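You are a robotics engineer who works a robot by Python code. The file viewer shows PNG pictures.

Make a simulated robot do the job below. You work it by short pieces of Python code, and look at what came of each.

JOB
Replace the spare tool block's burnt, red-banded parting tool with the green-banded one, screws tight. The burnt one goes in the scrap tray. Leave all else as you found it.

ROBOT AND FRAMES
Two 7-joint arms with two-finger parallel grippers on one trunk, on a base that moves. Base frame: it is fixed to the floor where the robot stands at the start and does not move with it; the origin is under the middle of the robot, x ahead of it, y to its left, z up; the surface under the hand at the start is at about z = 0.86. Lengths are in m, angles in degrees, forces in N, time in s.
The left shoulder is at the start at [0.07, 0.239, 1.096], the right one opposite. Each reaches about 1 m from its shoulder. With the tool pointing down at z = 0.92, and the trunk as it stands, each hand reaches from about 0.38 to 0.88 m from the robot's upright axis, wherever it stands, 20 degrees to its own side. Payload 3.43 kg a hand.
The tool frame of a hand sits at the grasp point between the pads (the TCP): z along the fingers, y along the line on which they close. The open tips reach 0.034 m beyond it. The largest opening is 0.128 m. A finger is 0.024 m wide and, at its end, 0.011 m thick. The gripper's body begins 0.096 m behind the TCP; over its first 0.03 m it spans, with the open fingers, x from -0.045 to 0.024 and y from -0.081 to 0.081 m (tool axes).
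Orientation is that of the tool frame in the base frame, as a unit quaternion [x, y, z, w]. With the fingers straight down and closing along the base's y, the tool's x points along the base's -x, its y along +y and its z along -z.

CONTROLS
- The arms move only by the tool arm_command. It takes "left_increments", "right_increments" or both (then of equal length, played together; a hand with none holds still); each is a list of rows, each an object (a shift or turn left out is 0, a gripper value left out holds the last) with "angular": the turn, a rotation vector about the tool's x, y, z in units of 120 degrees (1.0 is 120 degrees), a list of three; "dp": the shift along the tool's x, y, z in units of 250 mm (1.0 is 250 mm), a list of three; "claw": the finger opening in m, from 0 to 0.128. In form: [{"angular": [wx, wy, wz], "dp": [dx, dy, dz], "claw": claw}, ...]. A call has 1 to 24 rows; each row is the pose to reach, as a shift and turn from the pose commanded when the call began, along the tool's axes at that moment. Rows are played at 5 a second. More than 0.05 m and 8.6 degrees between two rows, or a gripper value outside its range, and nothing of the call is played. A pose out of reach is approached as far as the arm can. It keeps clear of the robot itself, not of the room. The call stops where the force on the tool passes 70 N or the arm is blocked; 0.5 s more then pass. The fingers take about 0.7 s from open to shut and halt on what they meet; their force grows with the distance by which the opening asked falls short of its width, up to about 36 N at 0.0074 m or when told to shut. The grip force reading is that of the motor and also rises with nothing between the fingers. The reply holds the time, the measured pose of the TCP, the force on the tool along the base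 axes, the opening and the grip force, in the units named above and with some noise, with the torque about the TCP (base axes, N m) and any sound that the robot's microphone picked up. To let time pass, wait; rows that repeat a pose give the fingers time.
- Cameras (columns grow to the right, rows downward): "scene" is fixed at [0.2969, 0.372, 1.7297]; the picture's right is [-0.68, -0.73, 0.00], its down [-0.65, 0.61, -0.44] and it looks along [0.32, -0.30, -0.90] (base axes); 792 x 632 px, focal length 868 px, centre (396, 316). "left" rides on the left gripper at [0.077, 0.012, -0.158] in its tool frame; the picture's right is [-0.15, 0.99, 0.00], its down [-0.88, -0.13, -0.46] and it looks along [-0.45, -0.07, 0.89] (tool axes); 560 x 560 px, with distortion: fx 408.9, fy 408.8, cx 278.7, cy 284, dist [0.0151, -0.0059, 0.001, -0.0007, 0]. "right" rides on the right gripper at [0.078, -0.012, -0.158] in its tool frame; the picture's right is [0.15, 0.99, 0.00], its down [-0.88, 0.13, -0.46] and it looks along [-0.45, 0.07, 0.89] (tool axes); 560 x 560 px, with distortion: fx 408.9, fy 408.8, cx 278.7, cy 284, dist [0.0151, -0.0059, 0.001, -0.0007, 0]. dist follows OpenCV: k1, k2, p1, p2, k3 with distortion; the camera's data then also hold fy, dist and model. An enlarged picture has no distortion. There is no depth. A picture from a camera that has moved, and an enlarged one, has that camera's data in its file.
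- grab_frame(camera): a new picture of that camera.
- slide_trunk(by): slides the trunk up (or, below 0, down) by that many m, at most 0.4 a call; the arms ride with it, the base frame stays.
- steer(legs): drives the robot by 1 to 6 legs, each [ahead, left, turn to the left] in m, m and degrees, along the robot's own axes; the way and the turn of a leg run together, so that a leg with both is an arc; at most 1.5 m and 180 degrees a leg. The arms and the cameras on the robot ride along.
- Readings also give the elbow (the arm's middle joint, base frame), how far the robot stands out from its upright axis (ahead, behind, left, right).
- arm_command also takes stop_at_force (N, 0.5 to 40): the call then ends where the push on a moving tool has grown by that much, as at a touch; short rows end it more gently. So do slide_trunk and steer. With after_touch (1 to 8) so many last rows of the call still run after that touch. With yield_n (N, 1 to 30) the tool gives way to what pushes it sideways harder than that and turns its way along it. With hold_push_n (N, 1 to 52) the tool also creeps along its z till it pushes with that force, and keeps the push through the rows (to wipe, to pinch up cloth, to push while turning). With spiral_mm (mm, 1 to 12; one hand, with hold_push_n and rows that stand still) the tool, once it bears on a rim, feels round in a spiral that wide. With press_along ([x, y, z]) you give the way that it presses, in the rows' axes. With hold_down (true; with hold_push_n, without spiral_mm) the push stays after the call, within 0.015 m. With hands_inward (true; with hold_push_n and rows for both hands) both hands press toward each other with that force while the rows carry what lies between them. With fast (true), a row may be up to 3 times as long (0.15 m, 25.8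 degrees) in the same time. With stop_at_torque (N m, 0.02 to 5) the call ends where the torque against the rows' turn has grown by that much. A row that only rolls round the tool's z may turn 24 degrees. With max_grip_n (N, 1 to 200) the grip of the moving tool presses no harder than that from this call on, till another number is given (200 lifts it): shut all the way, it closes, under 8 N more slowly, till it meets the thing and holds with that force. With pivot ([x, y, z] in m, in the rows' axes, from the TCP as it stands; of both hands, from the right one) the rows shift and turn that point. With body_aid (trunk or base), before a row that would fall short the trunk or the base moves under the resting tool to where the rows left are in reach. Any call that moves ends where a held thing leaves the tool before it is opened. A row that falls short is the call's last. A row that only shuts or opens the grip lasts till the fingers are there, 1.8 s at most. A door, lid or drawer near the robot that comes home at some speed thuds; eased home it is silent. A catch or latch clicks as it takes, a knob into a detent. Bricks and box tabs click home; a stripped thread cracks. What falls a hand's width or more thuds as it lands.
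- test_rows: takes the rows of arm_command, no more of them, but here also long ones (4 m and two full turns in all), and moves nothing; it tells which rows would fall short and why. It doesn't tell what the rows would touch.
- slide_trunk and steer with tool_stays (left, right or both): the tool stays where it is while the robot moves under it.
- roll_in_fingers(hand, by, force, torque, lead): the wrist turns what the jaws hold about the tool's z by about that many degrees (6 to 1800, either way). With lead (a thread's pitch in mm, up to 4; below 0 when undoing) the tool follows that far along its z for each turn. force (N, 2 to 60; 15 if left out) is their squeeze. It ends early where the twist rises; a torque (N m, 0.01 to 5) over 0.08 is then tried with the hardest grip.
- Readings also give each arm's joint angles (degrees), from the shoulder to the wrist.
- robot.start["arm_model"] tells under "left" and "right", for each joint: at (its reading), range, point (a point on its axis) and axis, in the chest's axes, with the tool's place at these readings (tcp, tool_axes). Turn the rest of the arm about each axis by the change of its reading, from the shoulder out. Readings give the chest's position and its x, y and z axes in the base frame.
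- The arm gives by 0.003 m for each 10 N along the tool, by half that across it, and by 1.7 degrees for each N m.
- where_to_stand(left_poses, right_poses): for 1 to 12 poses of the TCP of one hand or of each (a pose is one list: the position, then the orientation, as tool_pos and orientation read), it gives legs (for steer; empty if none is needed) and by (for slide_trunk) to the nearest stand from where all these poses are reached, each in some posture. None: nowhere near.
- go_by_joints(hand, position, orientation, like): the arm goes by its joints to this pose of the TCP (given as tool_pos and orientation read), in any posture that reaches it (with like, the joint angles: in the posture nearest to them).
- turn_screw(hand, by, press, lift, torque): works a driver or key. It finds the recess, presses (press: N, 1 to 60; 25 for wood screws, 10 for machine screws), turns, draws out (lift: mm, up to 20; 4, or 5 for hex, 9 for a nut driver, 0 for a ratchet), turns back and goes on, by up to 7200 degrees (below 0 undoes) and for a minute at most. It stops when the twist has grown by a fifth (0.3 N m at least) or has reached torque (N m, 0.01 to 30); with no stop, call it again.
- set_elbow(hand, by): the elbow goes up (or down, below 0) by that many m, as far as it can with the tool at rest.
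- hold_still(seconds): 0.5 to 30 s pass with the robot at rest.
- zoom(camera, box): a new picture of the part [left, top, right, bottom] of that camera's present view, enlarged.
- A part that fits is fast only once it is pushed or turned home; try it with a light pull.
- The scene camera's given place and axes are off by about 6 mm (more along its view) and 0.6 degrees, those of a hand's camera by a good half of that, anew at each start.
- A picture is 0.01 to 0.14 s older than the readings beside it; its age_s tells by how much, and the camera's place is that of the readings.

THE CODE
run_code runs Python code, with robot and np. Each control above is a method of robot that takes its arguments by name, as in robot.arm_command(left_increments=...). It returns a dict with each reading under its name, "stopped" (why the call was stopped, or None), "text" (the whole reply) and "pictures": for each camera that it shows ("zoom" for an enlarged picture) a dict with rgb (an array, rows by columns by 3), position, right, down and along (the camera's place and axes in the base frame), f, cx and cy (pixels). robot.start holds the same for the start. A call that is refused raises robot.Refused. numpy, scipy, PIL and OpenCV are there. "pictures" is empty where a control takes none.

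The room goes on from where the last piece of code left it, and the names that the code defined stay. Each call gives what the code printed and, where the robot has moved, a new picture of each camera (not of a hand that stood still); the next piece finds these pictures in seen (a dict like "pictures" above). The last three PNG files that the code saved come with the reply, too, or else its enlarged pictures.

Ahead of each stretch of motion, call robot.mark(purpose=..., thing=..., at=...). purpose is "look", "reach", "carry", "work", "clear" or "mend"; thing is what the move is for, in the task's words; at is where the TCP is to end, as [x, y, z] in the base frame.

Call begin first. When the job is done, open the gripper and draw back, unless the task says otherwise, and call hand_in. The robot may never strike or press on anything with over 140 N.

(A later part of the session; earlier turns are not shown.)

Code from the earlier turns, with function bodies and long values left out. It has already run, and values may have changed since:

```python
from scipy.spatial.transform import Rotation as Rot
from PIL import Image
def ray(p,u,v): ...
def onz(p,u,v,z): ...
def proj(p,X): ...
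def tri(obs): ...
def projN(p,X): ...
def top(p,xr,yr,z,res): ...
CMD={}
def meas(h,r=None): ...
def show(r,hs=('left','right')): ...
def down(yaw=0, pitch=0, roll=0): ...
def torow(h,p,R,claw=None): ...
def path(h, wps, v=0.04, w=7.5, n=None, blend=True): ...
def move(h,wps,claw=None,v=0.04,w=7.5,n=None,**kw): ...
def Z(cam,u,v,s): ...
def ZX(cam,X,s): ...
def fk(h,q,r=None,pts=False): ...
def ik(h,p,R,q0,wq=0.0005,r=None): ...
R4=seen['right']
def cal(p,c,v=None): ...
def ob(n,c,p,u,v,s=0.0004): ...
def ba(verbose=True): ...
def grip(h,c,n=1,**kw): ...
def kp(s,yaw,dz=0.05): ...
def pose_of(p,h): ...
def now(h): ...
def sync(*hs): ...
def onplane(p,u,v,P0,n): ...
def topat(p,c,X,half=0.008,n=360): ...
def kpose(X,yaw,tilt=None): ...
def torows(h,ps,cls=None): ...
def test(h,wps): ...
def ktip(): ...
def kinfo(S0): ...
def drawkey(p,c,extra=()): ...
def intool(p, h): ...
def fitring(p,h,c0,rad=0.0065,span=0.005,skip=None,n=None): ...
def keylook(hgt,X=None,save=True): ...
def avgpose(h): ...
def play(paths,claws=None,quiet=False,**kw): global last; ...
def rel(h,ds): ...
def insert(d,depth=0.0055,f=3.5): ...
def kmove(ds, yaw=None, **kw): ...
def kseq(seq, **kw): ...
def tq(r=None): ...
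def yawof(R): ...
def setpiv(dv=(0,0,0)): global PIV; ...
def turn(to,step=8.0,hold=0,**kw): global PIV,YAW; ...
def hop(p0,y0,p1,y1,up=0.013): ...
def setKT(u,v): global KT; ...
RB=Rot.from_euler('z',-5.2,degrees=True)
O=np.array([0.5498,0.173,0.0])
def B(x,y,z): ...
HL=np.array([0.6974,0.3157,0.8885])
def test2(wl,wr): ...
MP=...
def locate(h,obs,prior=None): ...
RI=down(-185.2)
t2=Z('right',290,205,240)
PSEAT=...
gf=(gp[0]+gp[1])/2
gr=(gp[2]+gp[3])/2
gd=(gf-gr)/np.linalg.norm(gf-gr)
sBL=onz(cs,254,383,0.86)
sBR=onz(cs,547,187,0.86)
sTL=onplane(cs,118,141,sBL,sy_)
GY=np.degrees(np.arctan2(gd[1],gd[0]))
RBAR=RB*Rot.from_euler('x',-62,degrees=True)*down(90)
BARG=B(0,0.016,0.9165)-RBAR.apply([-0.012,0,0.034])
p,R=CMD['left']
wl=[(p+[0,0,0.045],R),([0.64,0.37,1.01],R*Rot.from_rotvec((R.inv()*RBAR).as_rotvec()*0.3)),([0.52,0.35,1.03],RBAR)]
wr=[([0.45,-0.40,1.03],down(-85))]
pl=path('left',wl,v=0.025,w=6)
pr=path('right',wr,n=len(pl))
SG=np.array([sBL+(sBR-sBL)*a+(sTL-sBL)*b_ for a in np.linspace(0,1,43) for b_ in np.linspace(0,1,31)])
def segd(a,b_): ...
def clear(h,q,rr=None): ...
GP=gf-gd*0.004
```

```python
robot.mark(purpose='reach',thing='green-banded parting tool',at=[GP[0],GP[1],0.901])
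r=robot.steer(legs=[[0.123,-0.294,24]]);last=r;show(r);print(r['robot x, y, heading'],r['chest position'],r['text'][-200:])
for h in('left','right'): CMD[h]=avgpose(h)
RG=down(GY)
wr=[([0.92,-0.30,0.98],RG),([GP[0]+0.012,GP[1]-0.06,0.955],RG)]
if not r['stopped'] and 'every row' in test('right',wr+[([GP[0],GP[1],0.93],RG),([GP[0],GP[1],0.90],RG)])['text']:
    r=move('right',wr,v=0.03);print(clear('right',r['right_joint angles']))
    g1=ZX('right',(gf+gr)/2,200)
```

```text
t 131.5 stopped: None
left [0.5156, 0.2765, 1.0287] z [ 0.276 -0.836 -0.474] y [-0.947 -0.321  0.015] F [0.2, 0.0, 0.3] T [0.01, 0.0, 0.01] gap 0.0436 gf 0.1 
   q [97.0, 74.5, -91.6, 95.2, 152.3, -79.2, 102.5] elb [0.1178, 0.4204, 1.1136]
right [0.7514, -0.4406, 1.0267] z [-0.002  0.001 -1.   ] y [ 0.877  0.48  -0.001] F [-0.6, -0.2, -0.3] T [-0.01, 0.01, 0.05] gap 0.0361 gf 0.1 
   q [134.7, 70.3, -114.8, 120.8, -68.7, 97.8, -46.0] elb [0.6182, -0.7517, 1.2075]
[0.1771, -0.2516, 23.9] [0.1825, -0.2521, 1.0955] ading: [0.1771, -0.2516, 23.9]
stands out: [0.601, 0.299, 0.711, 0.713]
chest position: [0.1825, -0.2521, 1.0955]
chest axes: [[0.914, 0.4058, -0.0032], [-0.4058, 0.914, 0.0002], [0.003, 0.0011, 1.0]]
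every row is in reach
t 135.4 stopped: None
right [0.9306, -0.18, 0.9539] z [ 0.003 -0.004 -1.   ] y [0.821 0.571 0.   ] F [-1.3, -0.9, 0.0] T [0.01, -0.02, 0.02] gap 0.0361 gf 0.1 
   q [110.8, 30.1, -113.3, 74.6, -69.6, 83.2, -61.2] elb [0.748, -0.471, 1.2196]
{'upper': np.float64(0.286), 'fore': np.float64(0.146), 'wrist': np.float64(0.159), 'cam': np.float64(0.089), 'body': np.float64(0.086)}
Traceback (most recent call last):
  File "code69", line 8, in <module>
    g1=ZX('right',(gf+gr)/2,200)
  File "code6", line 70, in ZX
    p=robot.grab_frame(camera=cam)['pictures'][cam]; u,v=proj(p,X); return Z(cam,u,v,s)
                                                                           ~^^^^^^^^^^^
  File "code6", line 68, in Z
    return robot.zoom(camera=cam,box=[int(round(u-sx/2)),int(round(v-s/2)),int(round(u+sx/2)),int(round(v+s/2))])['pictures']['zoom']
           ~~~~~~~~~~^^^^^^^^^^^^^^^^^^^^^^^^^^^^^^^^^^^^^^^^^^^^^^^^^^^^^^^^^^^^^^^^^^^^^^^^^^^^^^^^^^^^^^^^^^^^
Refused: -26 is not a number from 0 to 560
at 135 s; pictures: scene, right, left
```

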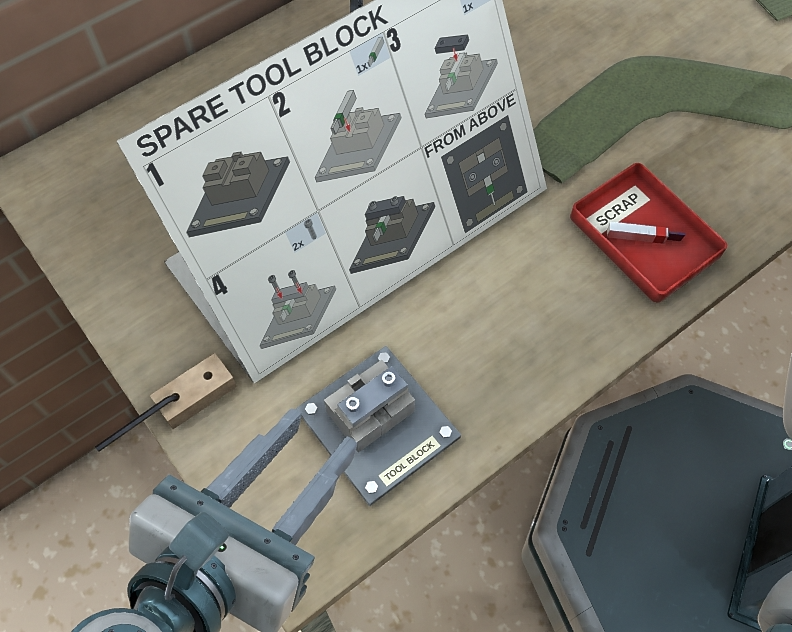

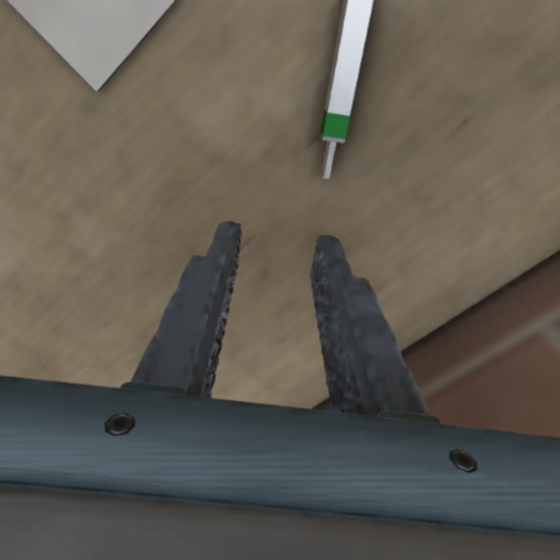

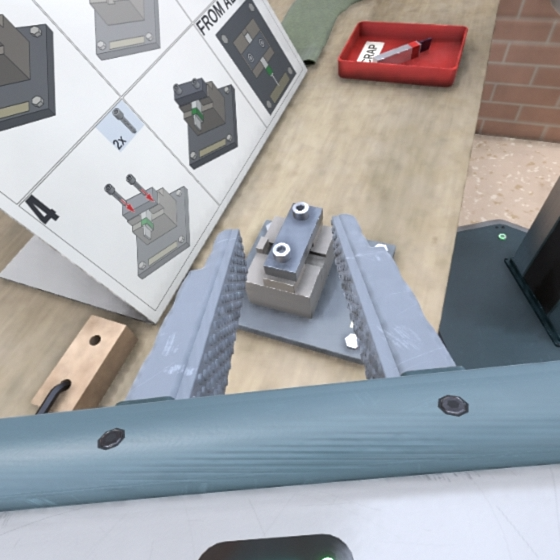

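```python
g1=robot.zoom(camera='right',box=[245,0,435,190])['pictures']['zoom']
print(tri([(cal(seen['right'],'right'),97,91),(cal(R4,'right'),355,185)]))
```

```text
(array([ 0.8135, -0.1947,  0.8625]), [np.float64(0.00016554719352086317), np.float64(0.0001655471935209431)])
at 135 s; pictures: 299_zoom.png
```

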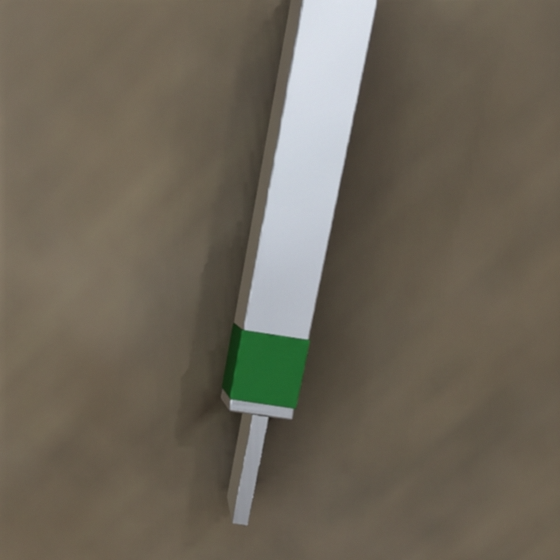

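```python
P,R=avgpose('right');P=(P+CMD['right'][0])/2;R=Rot.concatenate([R,CMD['right'][1]]).mean()
def inworld(p,h,P,R):
    q=intool(p,h);q['position']=P+R.apply(q['position'])
    for k in('right','down','along'): q[k]=R.apply(q[k])
    return q
q=inworld(g1,'right',P,R)
gp=[onz(q,*uv,0.876) for uv in((229,411),(292,419),(303,0),(377,0))]
print(gp,np.linalg.norm(gp[0]-gp[1]))
gf=(gp[0]+gp[1])/2;gd=(gp[0]-gp[2])+(gp[1]-gp[3]);gd/=np.linalg.norm(gd);GY=np.degrees(np.arctan2(gd[1],gd[0]));GP=gf-gd*0.004;print(GP,GY)
CMD['right']=(P,R);RG=down(GY)
r=move('right',[([GP[0],GP[1],0.925],RG),([GP[0],GP[1],0.8998],RG)],v=0.015);print(clear('right',r['right_joint angles']))
g2=Z('right',290,205,240)
```

```text
[array([ 0.9186, -0.1291,  0.876 ]), array([ 0.9281, -0.122 ,  0.876 ]), array([ 0.8819, -0.0773,  0.876 ]), array([ 0.8905, -0.0691,  0.876 ])] 0.011818145412912366
[ 0.9211 -0.1223  0.876 ] -54.63570000908734
t 137.5 stopped: None
right [0.9188, -0.1242, 0.901] z [-0.004  0.    -1.   ] y [ 0.817  0.577 -0.004] F [0.1, 1.0, 0.8] T [0.02, -0.04, -0.02] gap 0.0361 gf 0.0 
   q [105.5, 24.4, -112.6, 72.1, -71.2, 79.4, -58.3] elb [0.7567, -0.422, 1.1906]
{'upper': np.float64(0.233), 'fore': np.float64(0.103), 'wrist': np.float64(0.142), 'cam': np.float64(0.08), 'body': np.float64(0.094)}
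at 137 s; pictures: scene, right, 302_zoom.png
```

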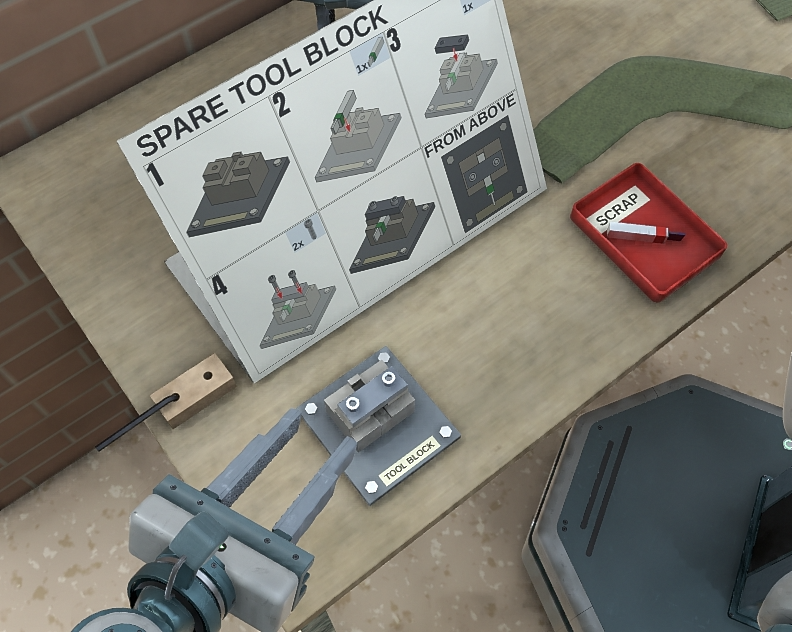

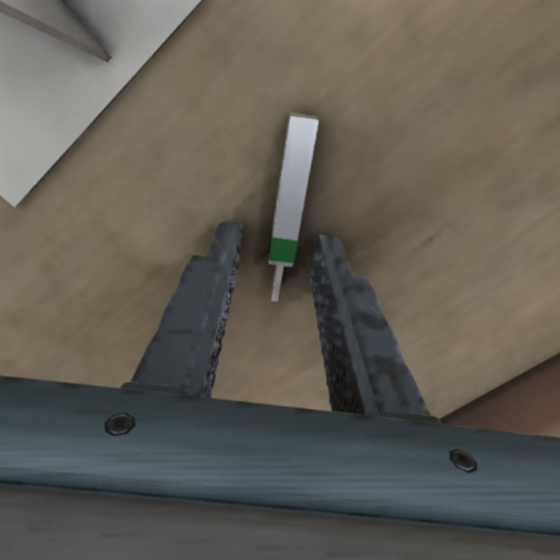

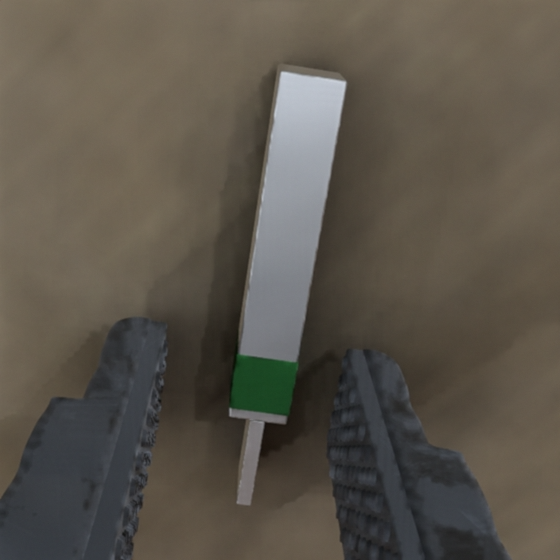

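```python
q=intool(g2,'right')
for uv in[(281,71),(346,81),(229,416),(285,424)]: print(onplane(q,*uv,np.array([0,0,0.025]),np.array([0,0,1.])))
r=play({'right':rel('right',[[0,0.0012,0.0005]]*2)},{'right':[0.019,0.0]},max_grip_n=200)
g3=Z('right',290,205,240)
robot.mark(purpose='carry',thing='green-banded parting tool',at=B(-0.083,0,0.941).tolist())
p,R=CMD['right']
r=move('right',[(p+[0,0,0.015],R),(p+[0.004,-0.02,0.03],R)],v=0.01)
g4=Z('right',290,205,240)
Image.fromarray(np.hstack([g3['rgb'],g4['rgb']])).save('f.png')
```

```text
[ 0.0636 -0.0036  0.025 ]
[0.0637 0.008  0.025 ]
[-0.0034 -0.0037  0.025 ]
[-0.0035  0.0081  0.025 ]
t 138.1 stopped: None
right [0.9198, -0.1236, 0.8998] z [-0.004  0.    -1.   ] y [ 0.817  0.577 -0.004] F [-0.4, -1.0, 2.7] T [-0.06, 0.03, 0.02] gap 0.0111 gf 36.0 
   q [105.3, 24.1, -112.6, 71.5, -71.1, 79.5, -58.5] elb [0.7584, -0.4205, 1.19]
t 139.8 stopped: None
right [0.9259, -0.143, 0.9297] z [-0.004  0.    -1.   ] y [ 0.817  0.577 -0.004] F [-0.2, 0.3, -0.3] T [-0.02, 0.01, -0.02] gap 0.0111 gf 36.2 
   q [108.2, 26.0, -113.2, 71.9, -69.4, 81.4, -60.4] elb [0.7568, -0.4367, 1.2072]
at 140 s; pictures: scene, right, f.png
```

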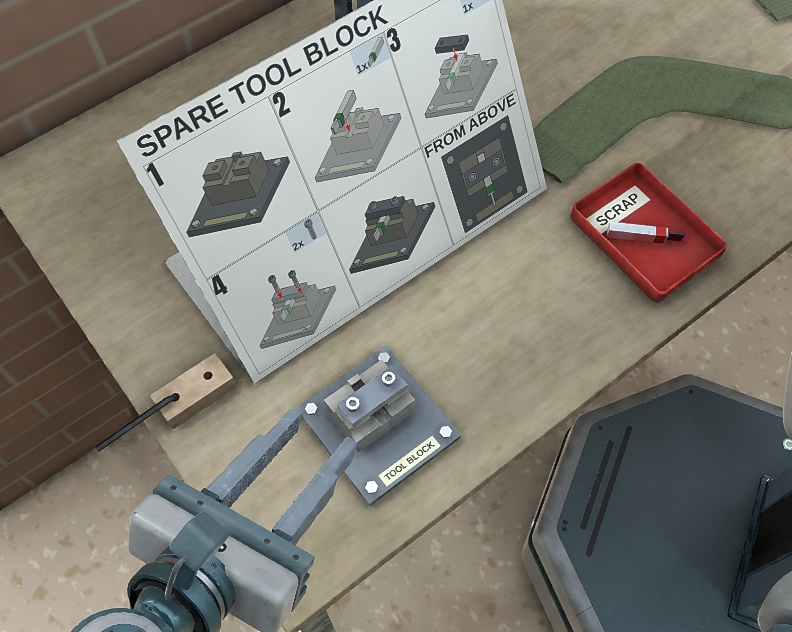

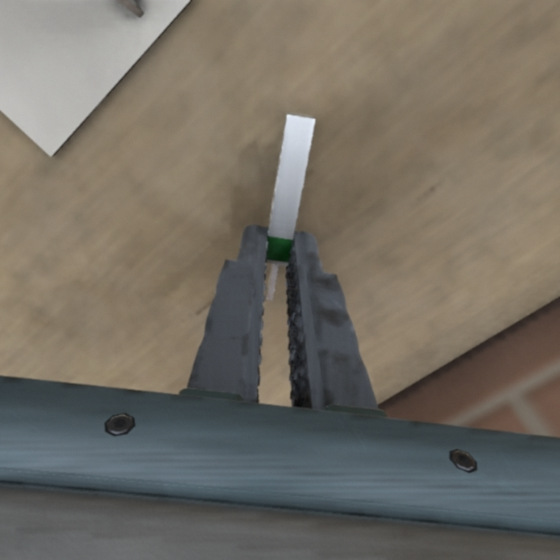

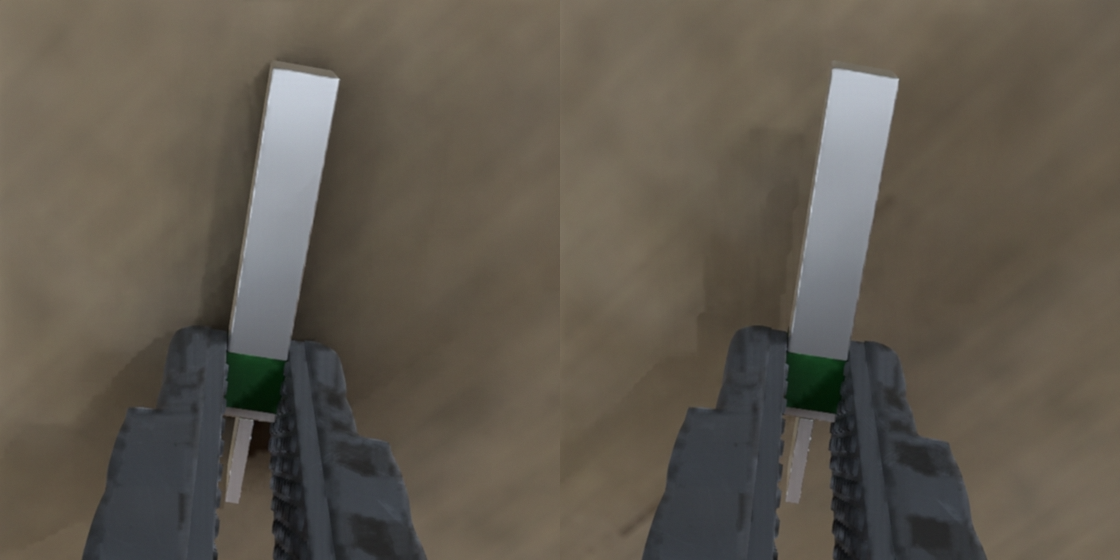

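```python
wr=[([0.92,-0.31,0.97],RG),([0.76,-0.43,1.0],down(-90))]
r=move('right',wr,v=0.03)
r=robot.steer(legs=[[-0.121,0.286,-23.8]]);last=r;show(r);print(r['robot x, y, heading'])
for h in('left','right'): CMD[h]=avgpose(h)
wr=[([0.45,0.0,0.99],down(-170)),(B(-0.10,0,0.965),RI)]
wl=[(BARG-RBAR.apply([0,0,0.045]),RBAR)]
pr=path('right',wr,v=0.035);pl=path('left',wl,n=len(pr))
if not r['stopped'] and test2(pl,pr):
    r=play({'left':pl,'right':pr})
    b1=Z('left',280,215,160);g5=robot.zoom(camera='right',box=[165,0,425,260])['pictures']['zoom']
```

```text
t 143.6 stopped: None
right [0.76, -0.43, 1.0011] z [-0.007 -0.004 -1.   ] y [ 1.     0.003 -0.007] F [-0.5, -0.3, -0.6] T [-0.06, -0.01, -0.01] gap 0.0111 gf 35.2 
   q [133.4, 68.7, -118.6, 120.8, -70.9, 93.4, -17.4] elb [0.6253, -0.7384, 1.2073]
t 146.2 stopped: None
left [0.5176, 0.3565, 1.0287] z [-0.08  -0.877 -0.473] y [-0.996  0.083  0.015] F [0.6, 0.4, 1.2] T [-0.02, 0.01, -0.01] gap 0.0436 gf 0.1 
   q [97.1, 74.5, -91.6, 95.2, 152.3, -79.2, 102.5] elb [0.2055, 0.6467, 1.1145]
right [0.4625, -0.3884, 1.001] z [-0.006  0.001 -1.   ] y [ 0.919 -0.393 -0.006] F [-0.6, 0.7, -1.1] T [-0.03, 0.0, -0.01] gap 0.0111 gf 35.9 
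   q [133.4, 68.6, -118.5, 121.0, -70.9, 93.4, -17.3] elb [0.2203, -0.6235, 1.209]
[-0.0005, 0.0007, 0.5]
every row is in reach
t 151.0 stopped: None
left [0.5556, 0.2514, 0.9642] z [-0.074 -0.882 -0.465] y [-0.997  0.083  0.001] F [0.8, 0.4, 0.3] T [0.0, -0.01, 0.03] gap 0.0436 gf 0.1 
   q [89.9, 64.9, -92.6, 99.5, 149.3, -63.2, 102.0] elb [0.2719, 0.6165, 1.0947]
right [0.4508, 0.1806, 0.9627] z [ 0.002 -0.002 -1.   ] y [-0.092 -0.996  0.002] F [0.8, 0.6, -1.4] T [0.04, 0.03, 0.0] gap 0.0111 gf 36.2 
   q [126.5, -9.7, -112.2, 95.1, -52.6, 63.3, 94.2] elb [0.4121, -0.1323, 1.3342]
at 151 s; pictures: scene, right, left, 315_zoom.png, 316_zoom.png
```

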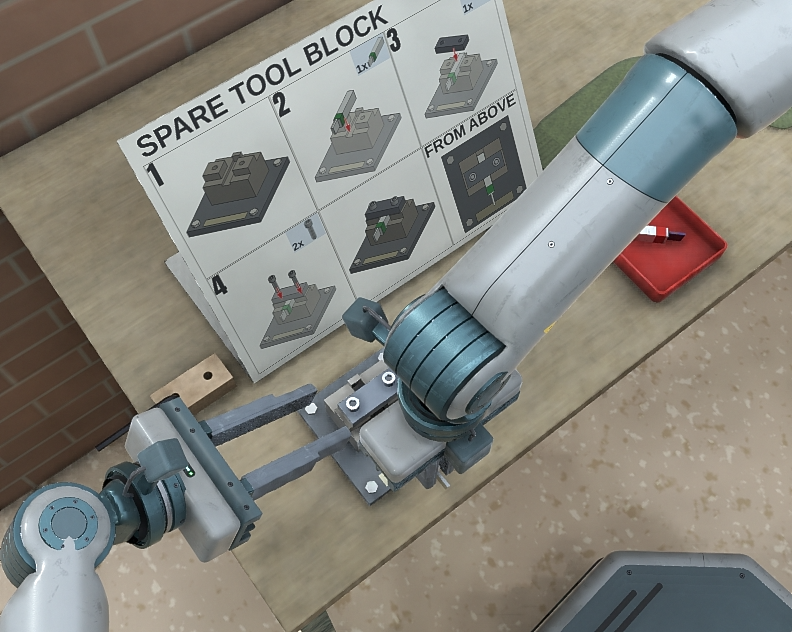

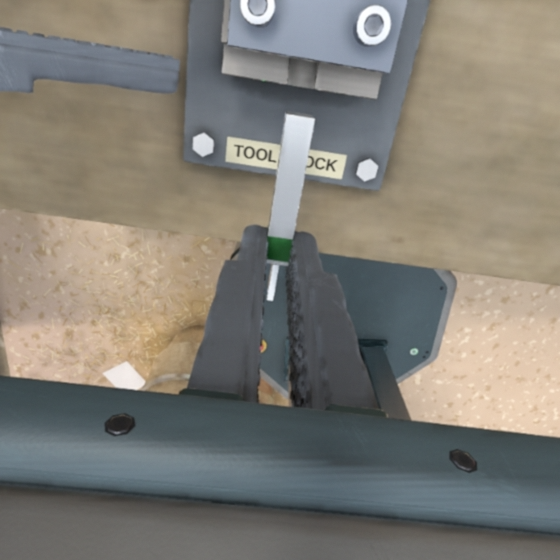

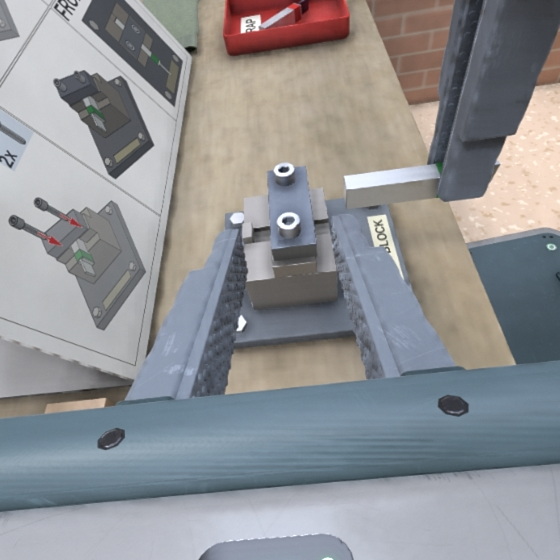

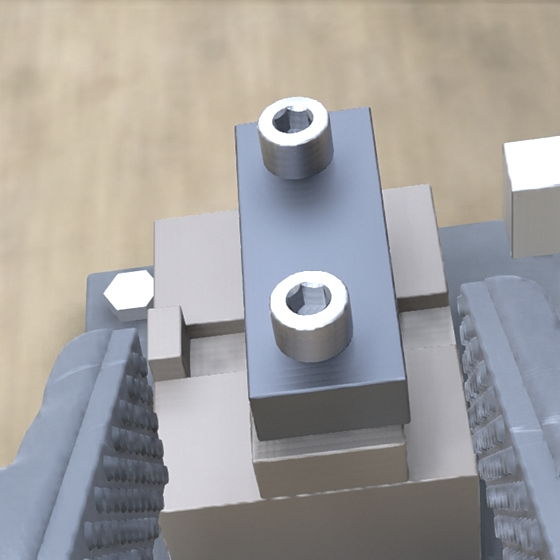

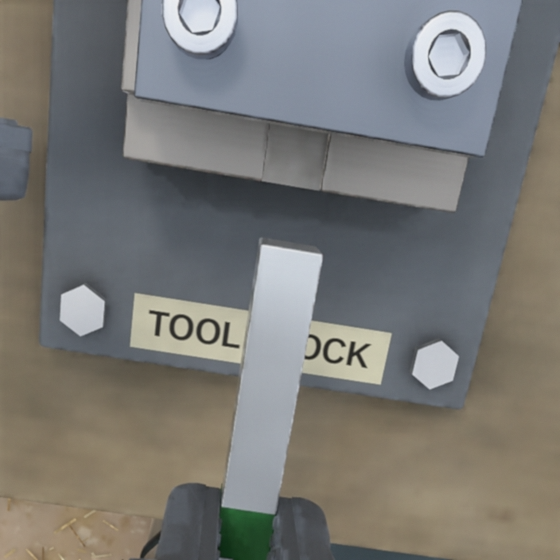

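```python
def inB(X): return (RB.inv().apply(np.array(X)-O)*1000).round(1)
q=inworld(t2,'right',*PSEAT)
print([inB(onz(q,*uv,0.904)) for uv in((100,33),(488,93),(81,324),(423,369))])
MP.update(FL=B(-0.063,0.048,0.875),FR=B(-0.063,-0.048,0.875),BL=B(0.043,0.048,0.875),BR=B(0.043,-0.048,0.875))
cB=[inB(onz(q,*uv,0.904))/1000 for uv in((100,33),(488,93),(81,324),(423,369))]
xr=(cB[0][0]+cB[1][0])/2;xf=(cB[2][0]+cB[3][0])/2;hw=np.mean([abs(c_[1]) for c_ in cB])
MP.update(cBL=B(xr,hw,0.904),cBR=B(xr,-hw,0.904),cFL=B(xf,hw,0.904),cFR=B(xf,-hw,0.904))
PL_=locate('left',[(b1,MP['hL'],309,298),(b1,MP['hR'],293,119),(b1,MP['BR'],133,290),(b1,MP['cFL'],473,478),(b1,MP['cFR'],430,186),(b1,MP['cBL'],162,513),(b1,MP['cBR'],155,221)])
PR_=locate('right',[(g5,MP['hL'],200,12),(g5,MP['hR'],449,54),(g5,MP['FL'],82,311),(g5,MP['FR'],435.5,365),(g5,MP['cFL'],124,157),(g5,MP['cFR'],456,211)])
ql=inworld(b1,'left',*PL_);qr=inworld(g5,'right',*PR_)
for n,a,b_ in(('barFL',(405,378),(135,96)),('barFR',(370,108),(484,155)),('toolBL',(509,164),(260,245)),('toolBR',(504,143),(322,254)),('bossFL',(405,444),(122,92)),('slotL',(455,346),(263,180)),('slotR',(447,293),(323,190))):
    X,e=tri([(ql,*a),(qr,*b_)]);print(n,inB(X),np.round(np.array(e)*1000,2),PR_[1].inv().apply(X-PR_[0]))
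print([inB(onz(ql,*uv,0.9265)) for uv in((249,397),(235,126),(405,378),(370,108))])
print('cmd',inB(CMD['left'][0]),inB(CMD['right'][0]))
```

```text
[array([ 31.5,  37. , 904. ]), array([ 31.6, -36.9, 904. ]), array([-25.5,  37.1, 904. ]), array([-25.2, -37.2, 904. ])]
hand in block frame mm [  0.2  81.5 966.6] yaw 85.38 lean [ -4.09 -50.54] res [-0.   0.2 -0.   0.6 -0.5 -0.3  1.  -0.6  0.  -0.1 -0.8 -0.1  0.2  0.2]
hand in block frame mm [-99.3   0.5 963.7] yaw 174.81 lean [ 0.13 -0.1 ] res [ 0.  -0.4  0.  -0.   0.2 -0.2  0.2 -0.3 -0.2  0.4 -0.2  0.6]
barFL [-14.1  32.9 927.3] [0.02 0.02] [ 0.0851 -0.0325  0.0365]
barFR [-14.3 -34.5 927.7] [0.21 0.21] [0.0849 0.035  0.0363]
toolBL [-34.8   6.3 945.9] [0.04 0.04] [ 0.0644 -0.0058  0.0179]
toolBR [-35.4  -5.7 939.9] [0.27 0.27] [0.0638 0.0062 0.0239]
bossFL [-13.2  36.9 915. ] [0.16 0.16] [ 0.086  -0.0365  0.0488]
slotL [-25.    6.3 903.4] [0. 0.] [ 0.0741 -0.0059  0.0604]
slotR [-25.1  -7.  903.7] [0.06 0.06] [0.0741 0.0075 0.0601]
[array([ 11.8,  32.2, 926.5]), array([ 11.6, -36.1, 926.5]), array([-14.1,  32.2, 926.5]), array([-14.5, -35.9, 926.5])]
cmd [  0.   80.1 964.2] [-100.   -0.  965.]
at 151 s; pictures: none, as the robot has not moved
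```

```python
CMD['left']=((PL_[0]*2+CMD['left'][0])/3,PL_[1]);CMD['right']=PR_
BARG=B(-0.0003,0.016,0.9175)-RBAR.apply([-0.012,0,0.034])
pl=path('left',[(BARG,RBAR)],v=0.012);pr=path('right',[(B(-0.0925,-0.0001,0.9415),RI)],n=len(pl))
test2([(BARG,RBAR)]*4,[(B(x,0,0.9405),RI) for x in(-0.09,-0.06,-0.048,-0.038)])
robot.mark(purpose='reach',thing='clamp bar',at=BARG.tolist())
r=play({'left':pl,'right':pr})
b1=Z('left',300,225,160);g5=robot.zoom(camera='right',box=[165,0,425,260])['pictures']['zoom'];z=Z('scene',365,410,106)
```

```text
every row is in reach
t 152.5 stopped: None
left [0.5528, 0.2116, 0.9428] z [-0.089 -0.877 -0.471] y [-0.995  0.102 -0.002] F [-0.2, -0.2, -0.6] T [0.01, -0.01, -0.03] gap 0.0436 gf 0.0 
   q [90.0, 62.1, -95.8, 102.7, 148.6, -57.1, 102.0] elb [0.2917, 0.6047, 1.0896]
right [0.4561, 0.1794, 0.9425] z [ 0.002 -0.002 -1.   ] y [-0.09  -0.996  0.002] F [0.4, -0.2, -0.6] T [0.0, 0.03, -0.01] gap 0.0111 gf 35.9 
   q [125.1, -10.3, -113.9, 94.9, -53.7, 61.7, 94.1] elb [0.4198, -0.1272, 1.3207]
at 153 s; pictures: scene, right, left, 322_zoom.png, 323_zoom.png, 324_zoom.png
```

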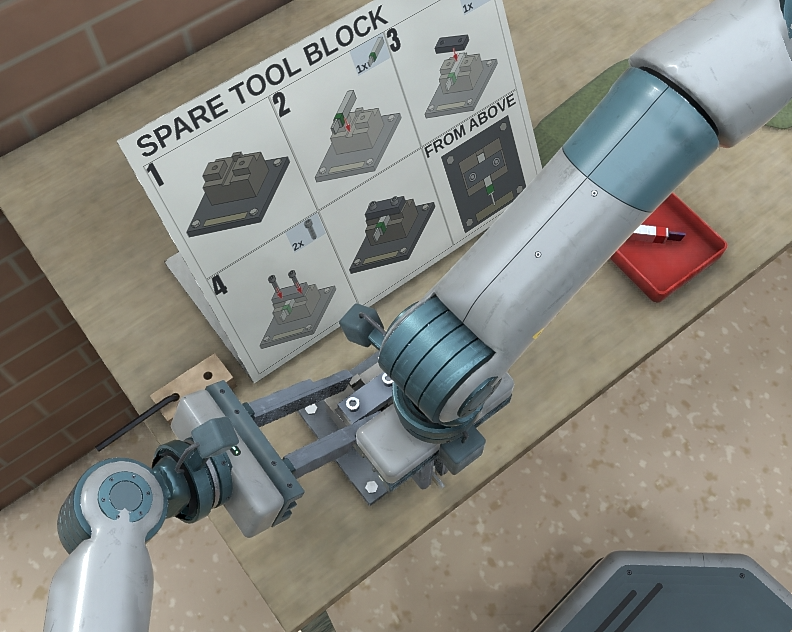

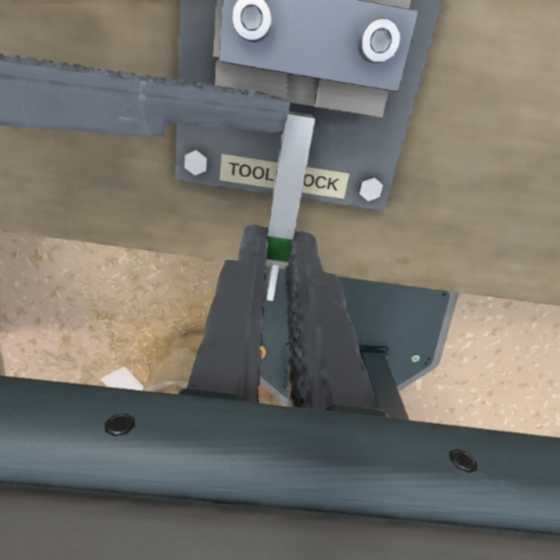

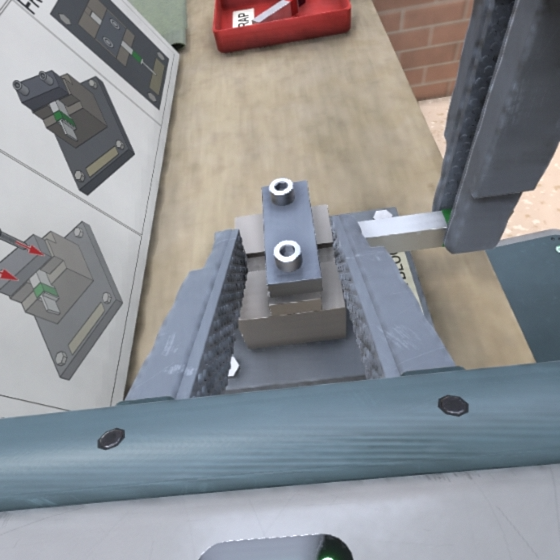

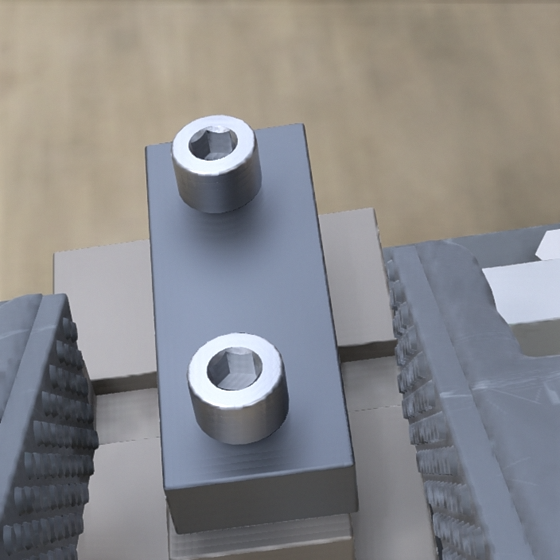

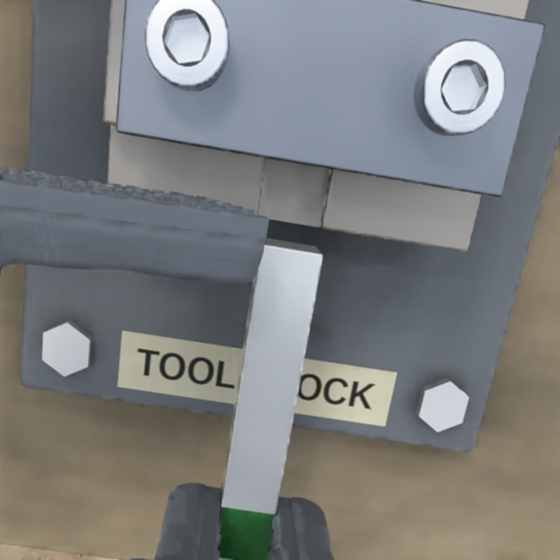

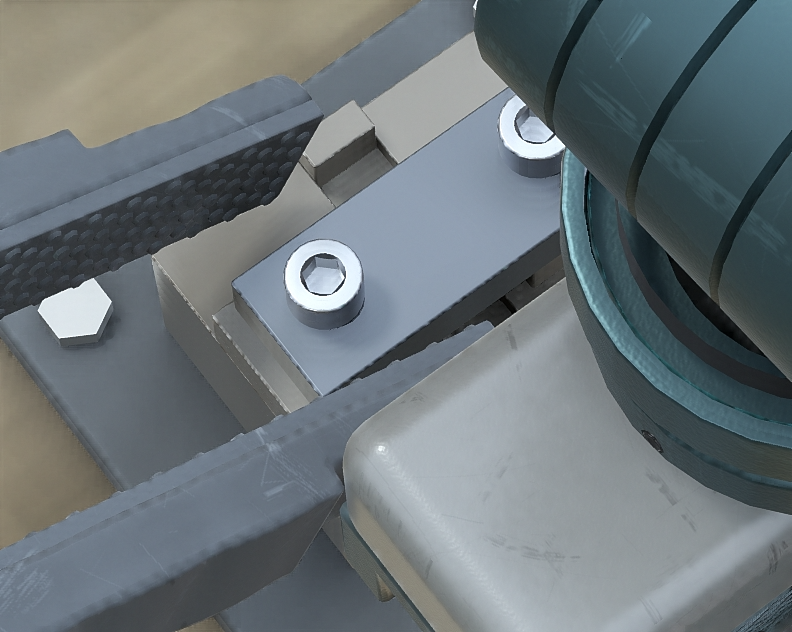

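```python
PL_=locate('left',[(b1,MP['hL'],236,369),(b1,MP['hR'],214,143),(b1,MP['cFR'],374,208),(b1,MP['cBR'],54,254)])
print('tip corner',inB(PL_[0]+PL_[1].apply([-0.012,0,0.034])))
r=play({'left':[CMD['left']]*2},{'left':[0.033,0.0]},max_grip_n=200)
b2=Z('left',300,225,160)
p,R=CMD['left']
robot.mark(purpose='work',thing='clamp bar',at=(p+[0,0.001,0.003]).tolist())
r=play({'left':[(p+RB.apply([0,0.001*t,0.003*t]),R) for t in(0.35,0.7,1,1)]})
b3=Z('left',300,225,160);g5=robot.zoom(camera='right',box=[165,0,425,260])['pictures']['zoom'];z=Z('scene',365,410,106)
Image.fromarray(np.hstack([b2['rgb'],b3['rgb']])).save('f.png');Image.fromarray(g5['rgb']).save('z1.png');Image.fromarray(z['rgb']).save('z2.png')
```

```text
hand in block frame mm [  0.1  39.9 943.1] yaw 83.99 lean [ -4.96 -50.33] res [ 0.3 -0.  -0.1  0.1  0.  -0.1 -0.1  0. ]
tip corner [ -0.   15.5 916.5]
t 153.5 stopped: None
left [0.553, 0.2117, 0.9424] z [-0.093 -0.88  -0.467] y [-0.995  0.105  0.001] F [0.2, 1.0, 0.6] T [0.06, 0.04, 0.02] gap 0.0258 gf 36.4 
   q [89.9, 62.0, -95.7, 102.5, 148.8, -57.3, 101.8] elb [0.2917, 0.6047, 1.0896]
t 154.6 stopped: None
left [0.5541, 0.2134, 0.9442] z [-0.091 -0.877 -0.472] y [-0.995  0.103  0.001] F [-1.2, 0.8, -5.5] T [0.12, -0.04, -0.04] gap 0.0258 gf 35.9 
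   q [90.2, 62.1, -95.7, 102.4, 148.6, -57.8, 102.1] elb [0.2934, 0.6072, 1.092]
at 155 s; pictures: scene, left, f.png, z1.png, z2.png
```

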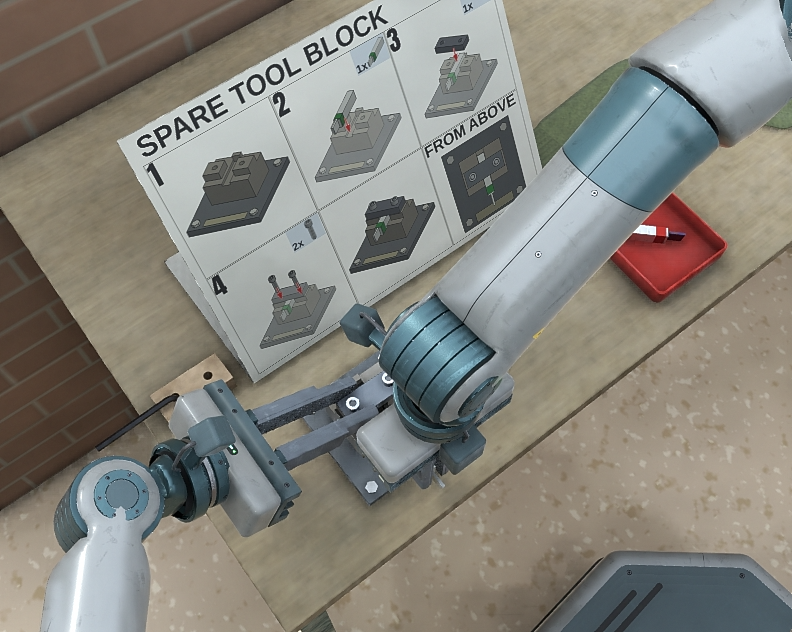

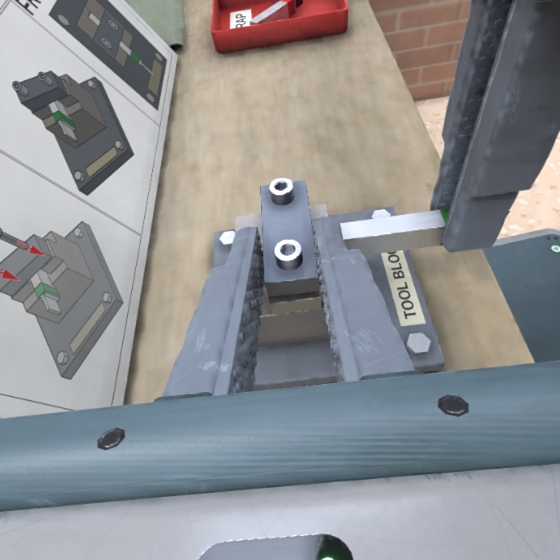

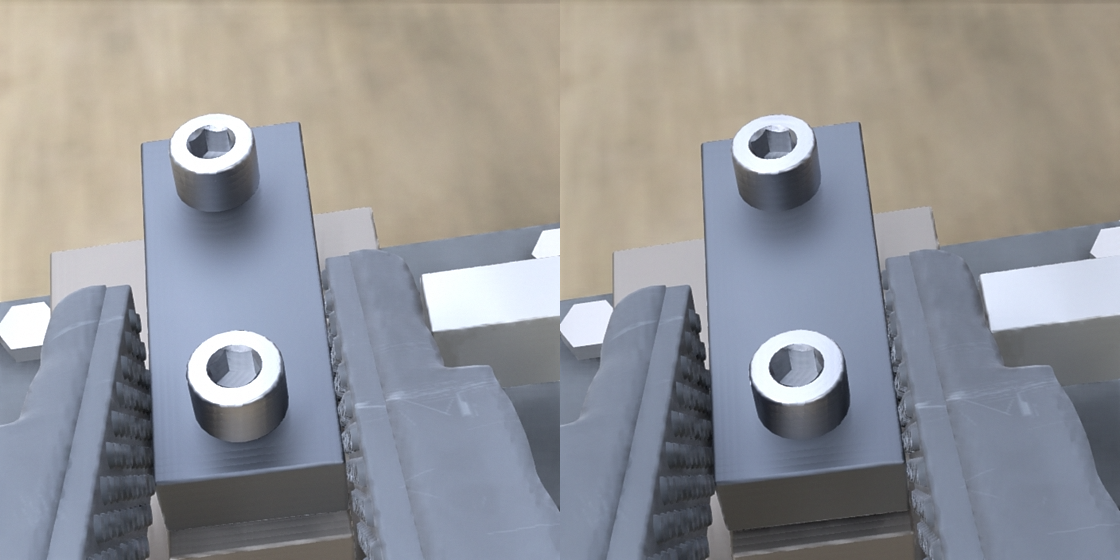

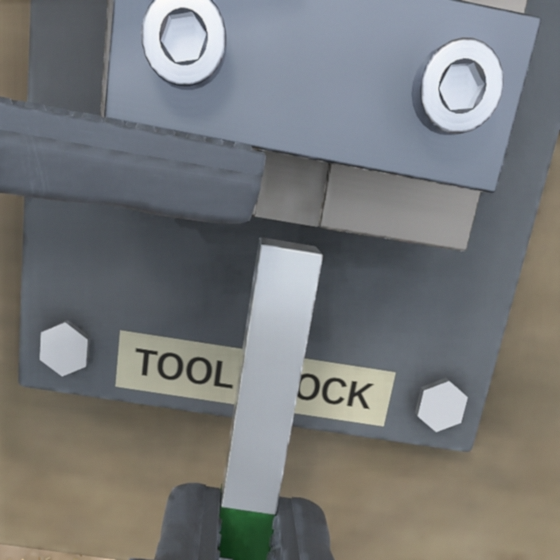

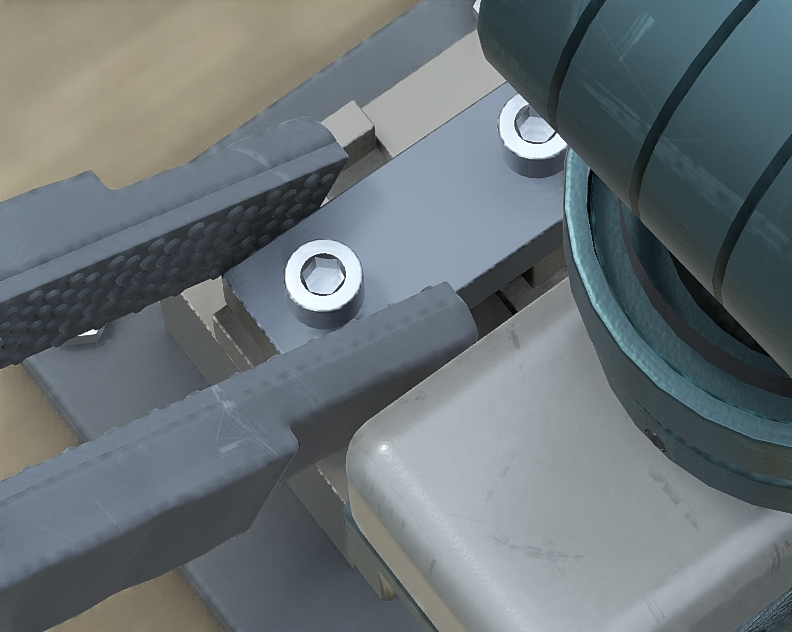

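```python
PR_=locate('right',[(g5,MP['hL'],184,38),(g5,MP['hR'],461,86),(g5,MP['FL'],64,349),(g5,MP['FR'],442,406),(g5,MP['cFR'],465,249)])
qr=inworld(g5,'right',*PR_)
sl=[inB(onz(qr,*uv,0.904)) for uv in((321,226),(329,163))];tl=[inB(onplane(qr,*uv,PR_[0]+PR_[1].apply([0,0,0.0239]),PR_[1].apply([0,0,1]))) for uv in((260,245),(322,254))]
print(sl,tl,[inB(onz(qr,*uv,0.929)) for uv in((106,118),(494,191),(539,16))])
dy=((sl[0][1]+sl[1][1])/2+6.65-(tl[0][1]+tl[1][1])/2)/1000;dx=(-17.5-(tl[0][0]+tl[1][0])/2)/1000;print(dx,dy)
CMD['right']=(PR_[0],RI);p=PR_[0]
robot.mark(purpose='carry',thing='green-banded parting tool into the slot',at=B(-0.038,0,0.940).tolist())
r=play({'right':[(p+RB.apply([dx*t,dy,0]),RI) for t in np.linspace(0.1,1,7)]},stop_at_force=4)
if not r['stopped']:
    r=play({'right':rel('right',[[0,0,z] for z in np.arange(0.0006,0.0049,0.0006)])},stop_at_force=2.5)
def both():
    global b3,g5
    b3=Z('left',340,225,160);g5=robot.zoom(camera='right',box=[165,0,425,260])['pictures']['zoom']
    Image.fromarray(np.hstack([b3['rgb'],g5['rgb']])).save('f.png')
both()
```

```text
hand in block frame mm [-93.   -0.4 943.1] yaw 174.77 lean [ 0.16 -0.09] res [-0.1 -0.2 -0.1 -0.1  0.  -0.   0.2 -0.3 -0.1  0.5]
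[array([-24.9,  -7. , 904. ]), array([-13.5,  -6.4, 904. ])] [array([-29. ,   5.2, 919.4]), array([-28.9,  -6.7, 919.4])] [array([-12.5,  34.1, 929. ]), array([-13.8, -33.4, 929. ]), array([ 11.9, -33.6, 929. ])]
0.01145 0.0007000000000000002
t 156.2 stopped: stopped in row 6 (right hand): the force on the tool changed by as much as was asked; the commanded pose now lies on the row's line, as far along as the tool got
right [0.4613, 0.1795, 0.9423] z [-0.002 -0.004 -1.   ] y [-0.09  -0.996  0.004] F [0.7, 1.1, -1.2] T [0.01, 0.0, 0.0] gap 0.0111 gf 36.2 
   q [124.7, -10.3, -113.9, 94.2, -53.6, 62.2, 93.5] elb [0.4196, -0.1275, 1.3218]
at 156 s; pictures: scene, right, f.png
```

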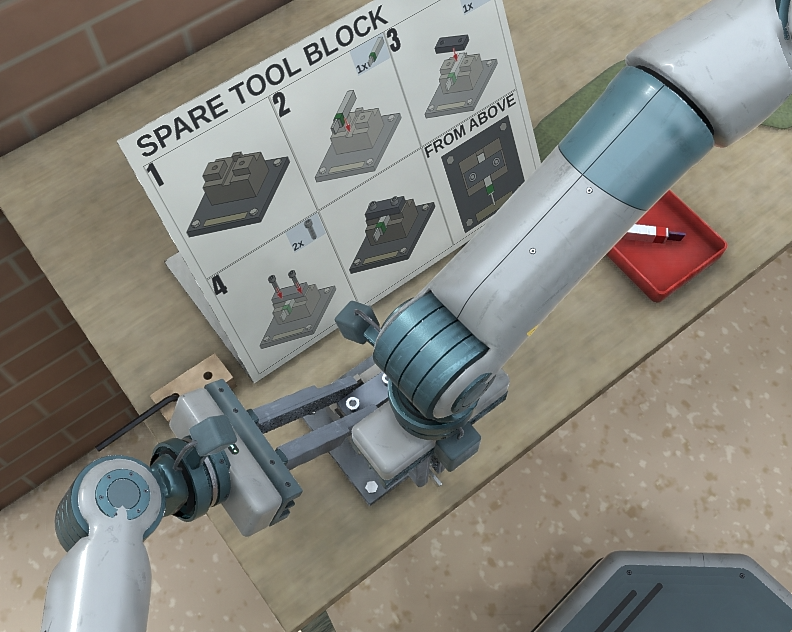

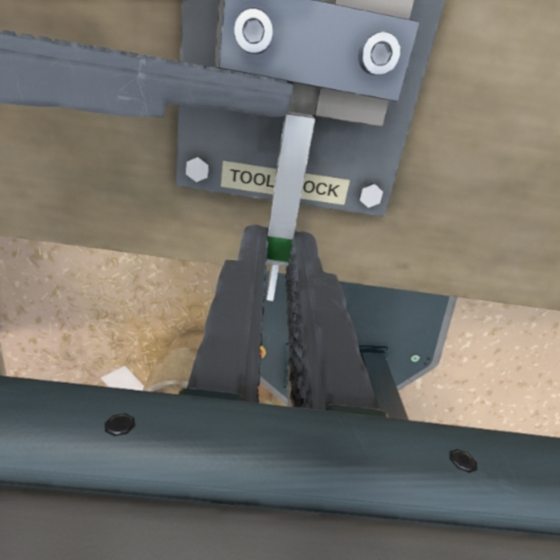

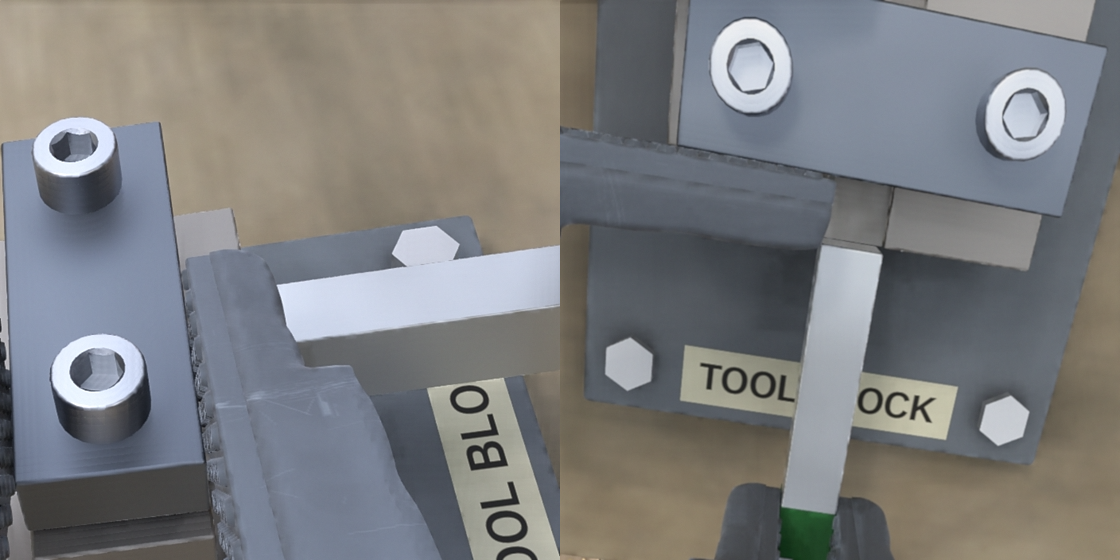

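```python
r=play({'right':rel('right',[[-0.0003,0.0007,0]]+[[x,0.0007,0] for x in np.linspace(0.0005,0.0075,6)])},stop_at_force=4)
if not r['stopped']:
    r=play({'right':rel('right',[[0,0,z] for z in np.arange(0.0006,0.0049,0.0006)])},stop_at_force=2.5)
both()
```

```text
t 158.0 stopped: None
right [0.4664, 0.178, 0.9429] z [-0.002 -0.002 -1.   ] y [-0.09  -0.996  0.002] F [0.7, 0.8, -0.8] T [0.06, 0.05, 0.09] gap 0.0111 gf 36.0 
   q [124.3, -10.0, -114.1, 93.5, -53.7, 62.5, 92.6] elb [0.4214, -0.1283, 1.3183]
t 159.7 stopped: stopped in row 6 (right hand): the force on the tool changed by as much as was asked; the commanded pose now lies on the row's line, as far along as the tool got
right [0.4673, 0.1783, 0.9399] z [ 0.     0.002 -1.   ] y [-0.086 -0.996 -0.002] F [0.0, 2.8, -0.3] T [0.06, -0.05, 0.11] gap 0.0111 gf 36.0 
   q [124.2, -9.9, -114.3, 93.6, -54.0, 62.2, 92.6] elb [0.4232, -0.1321, 1.3184]
at 160 s; pictures: scene, right, f.png
```

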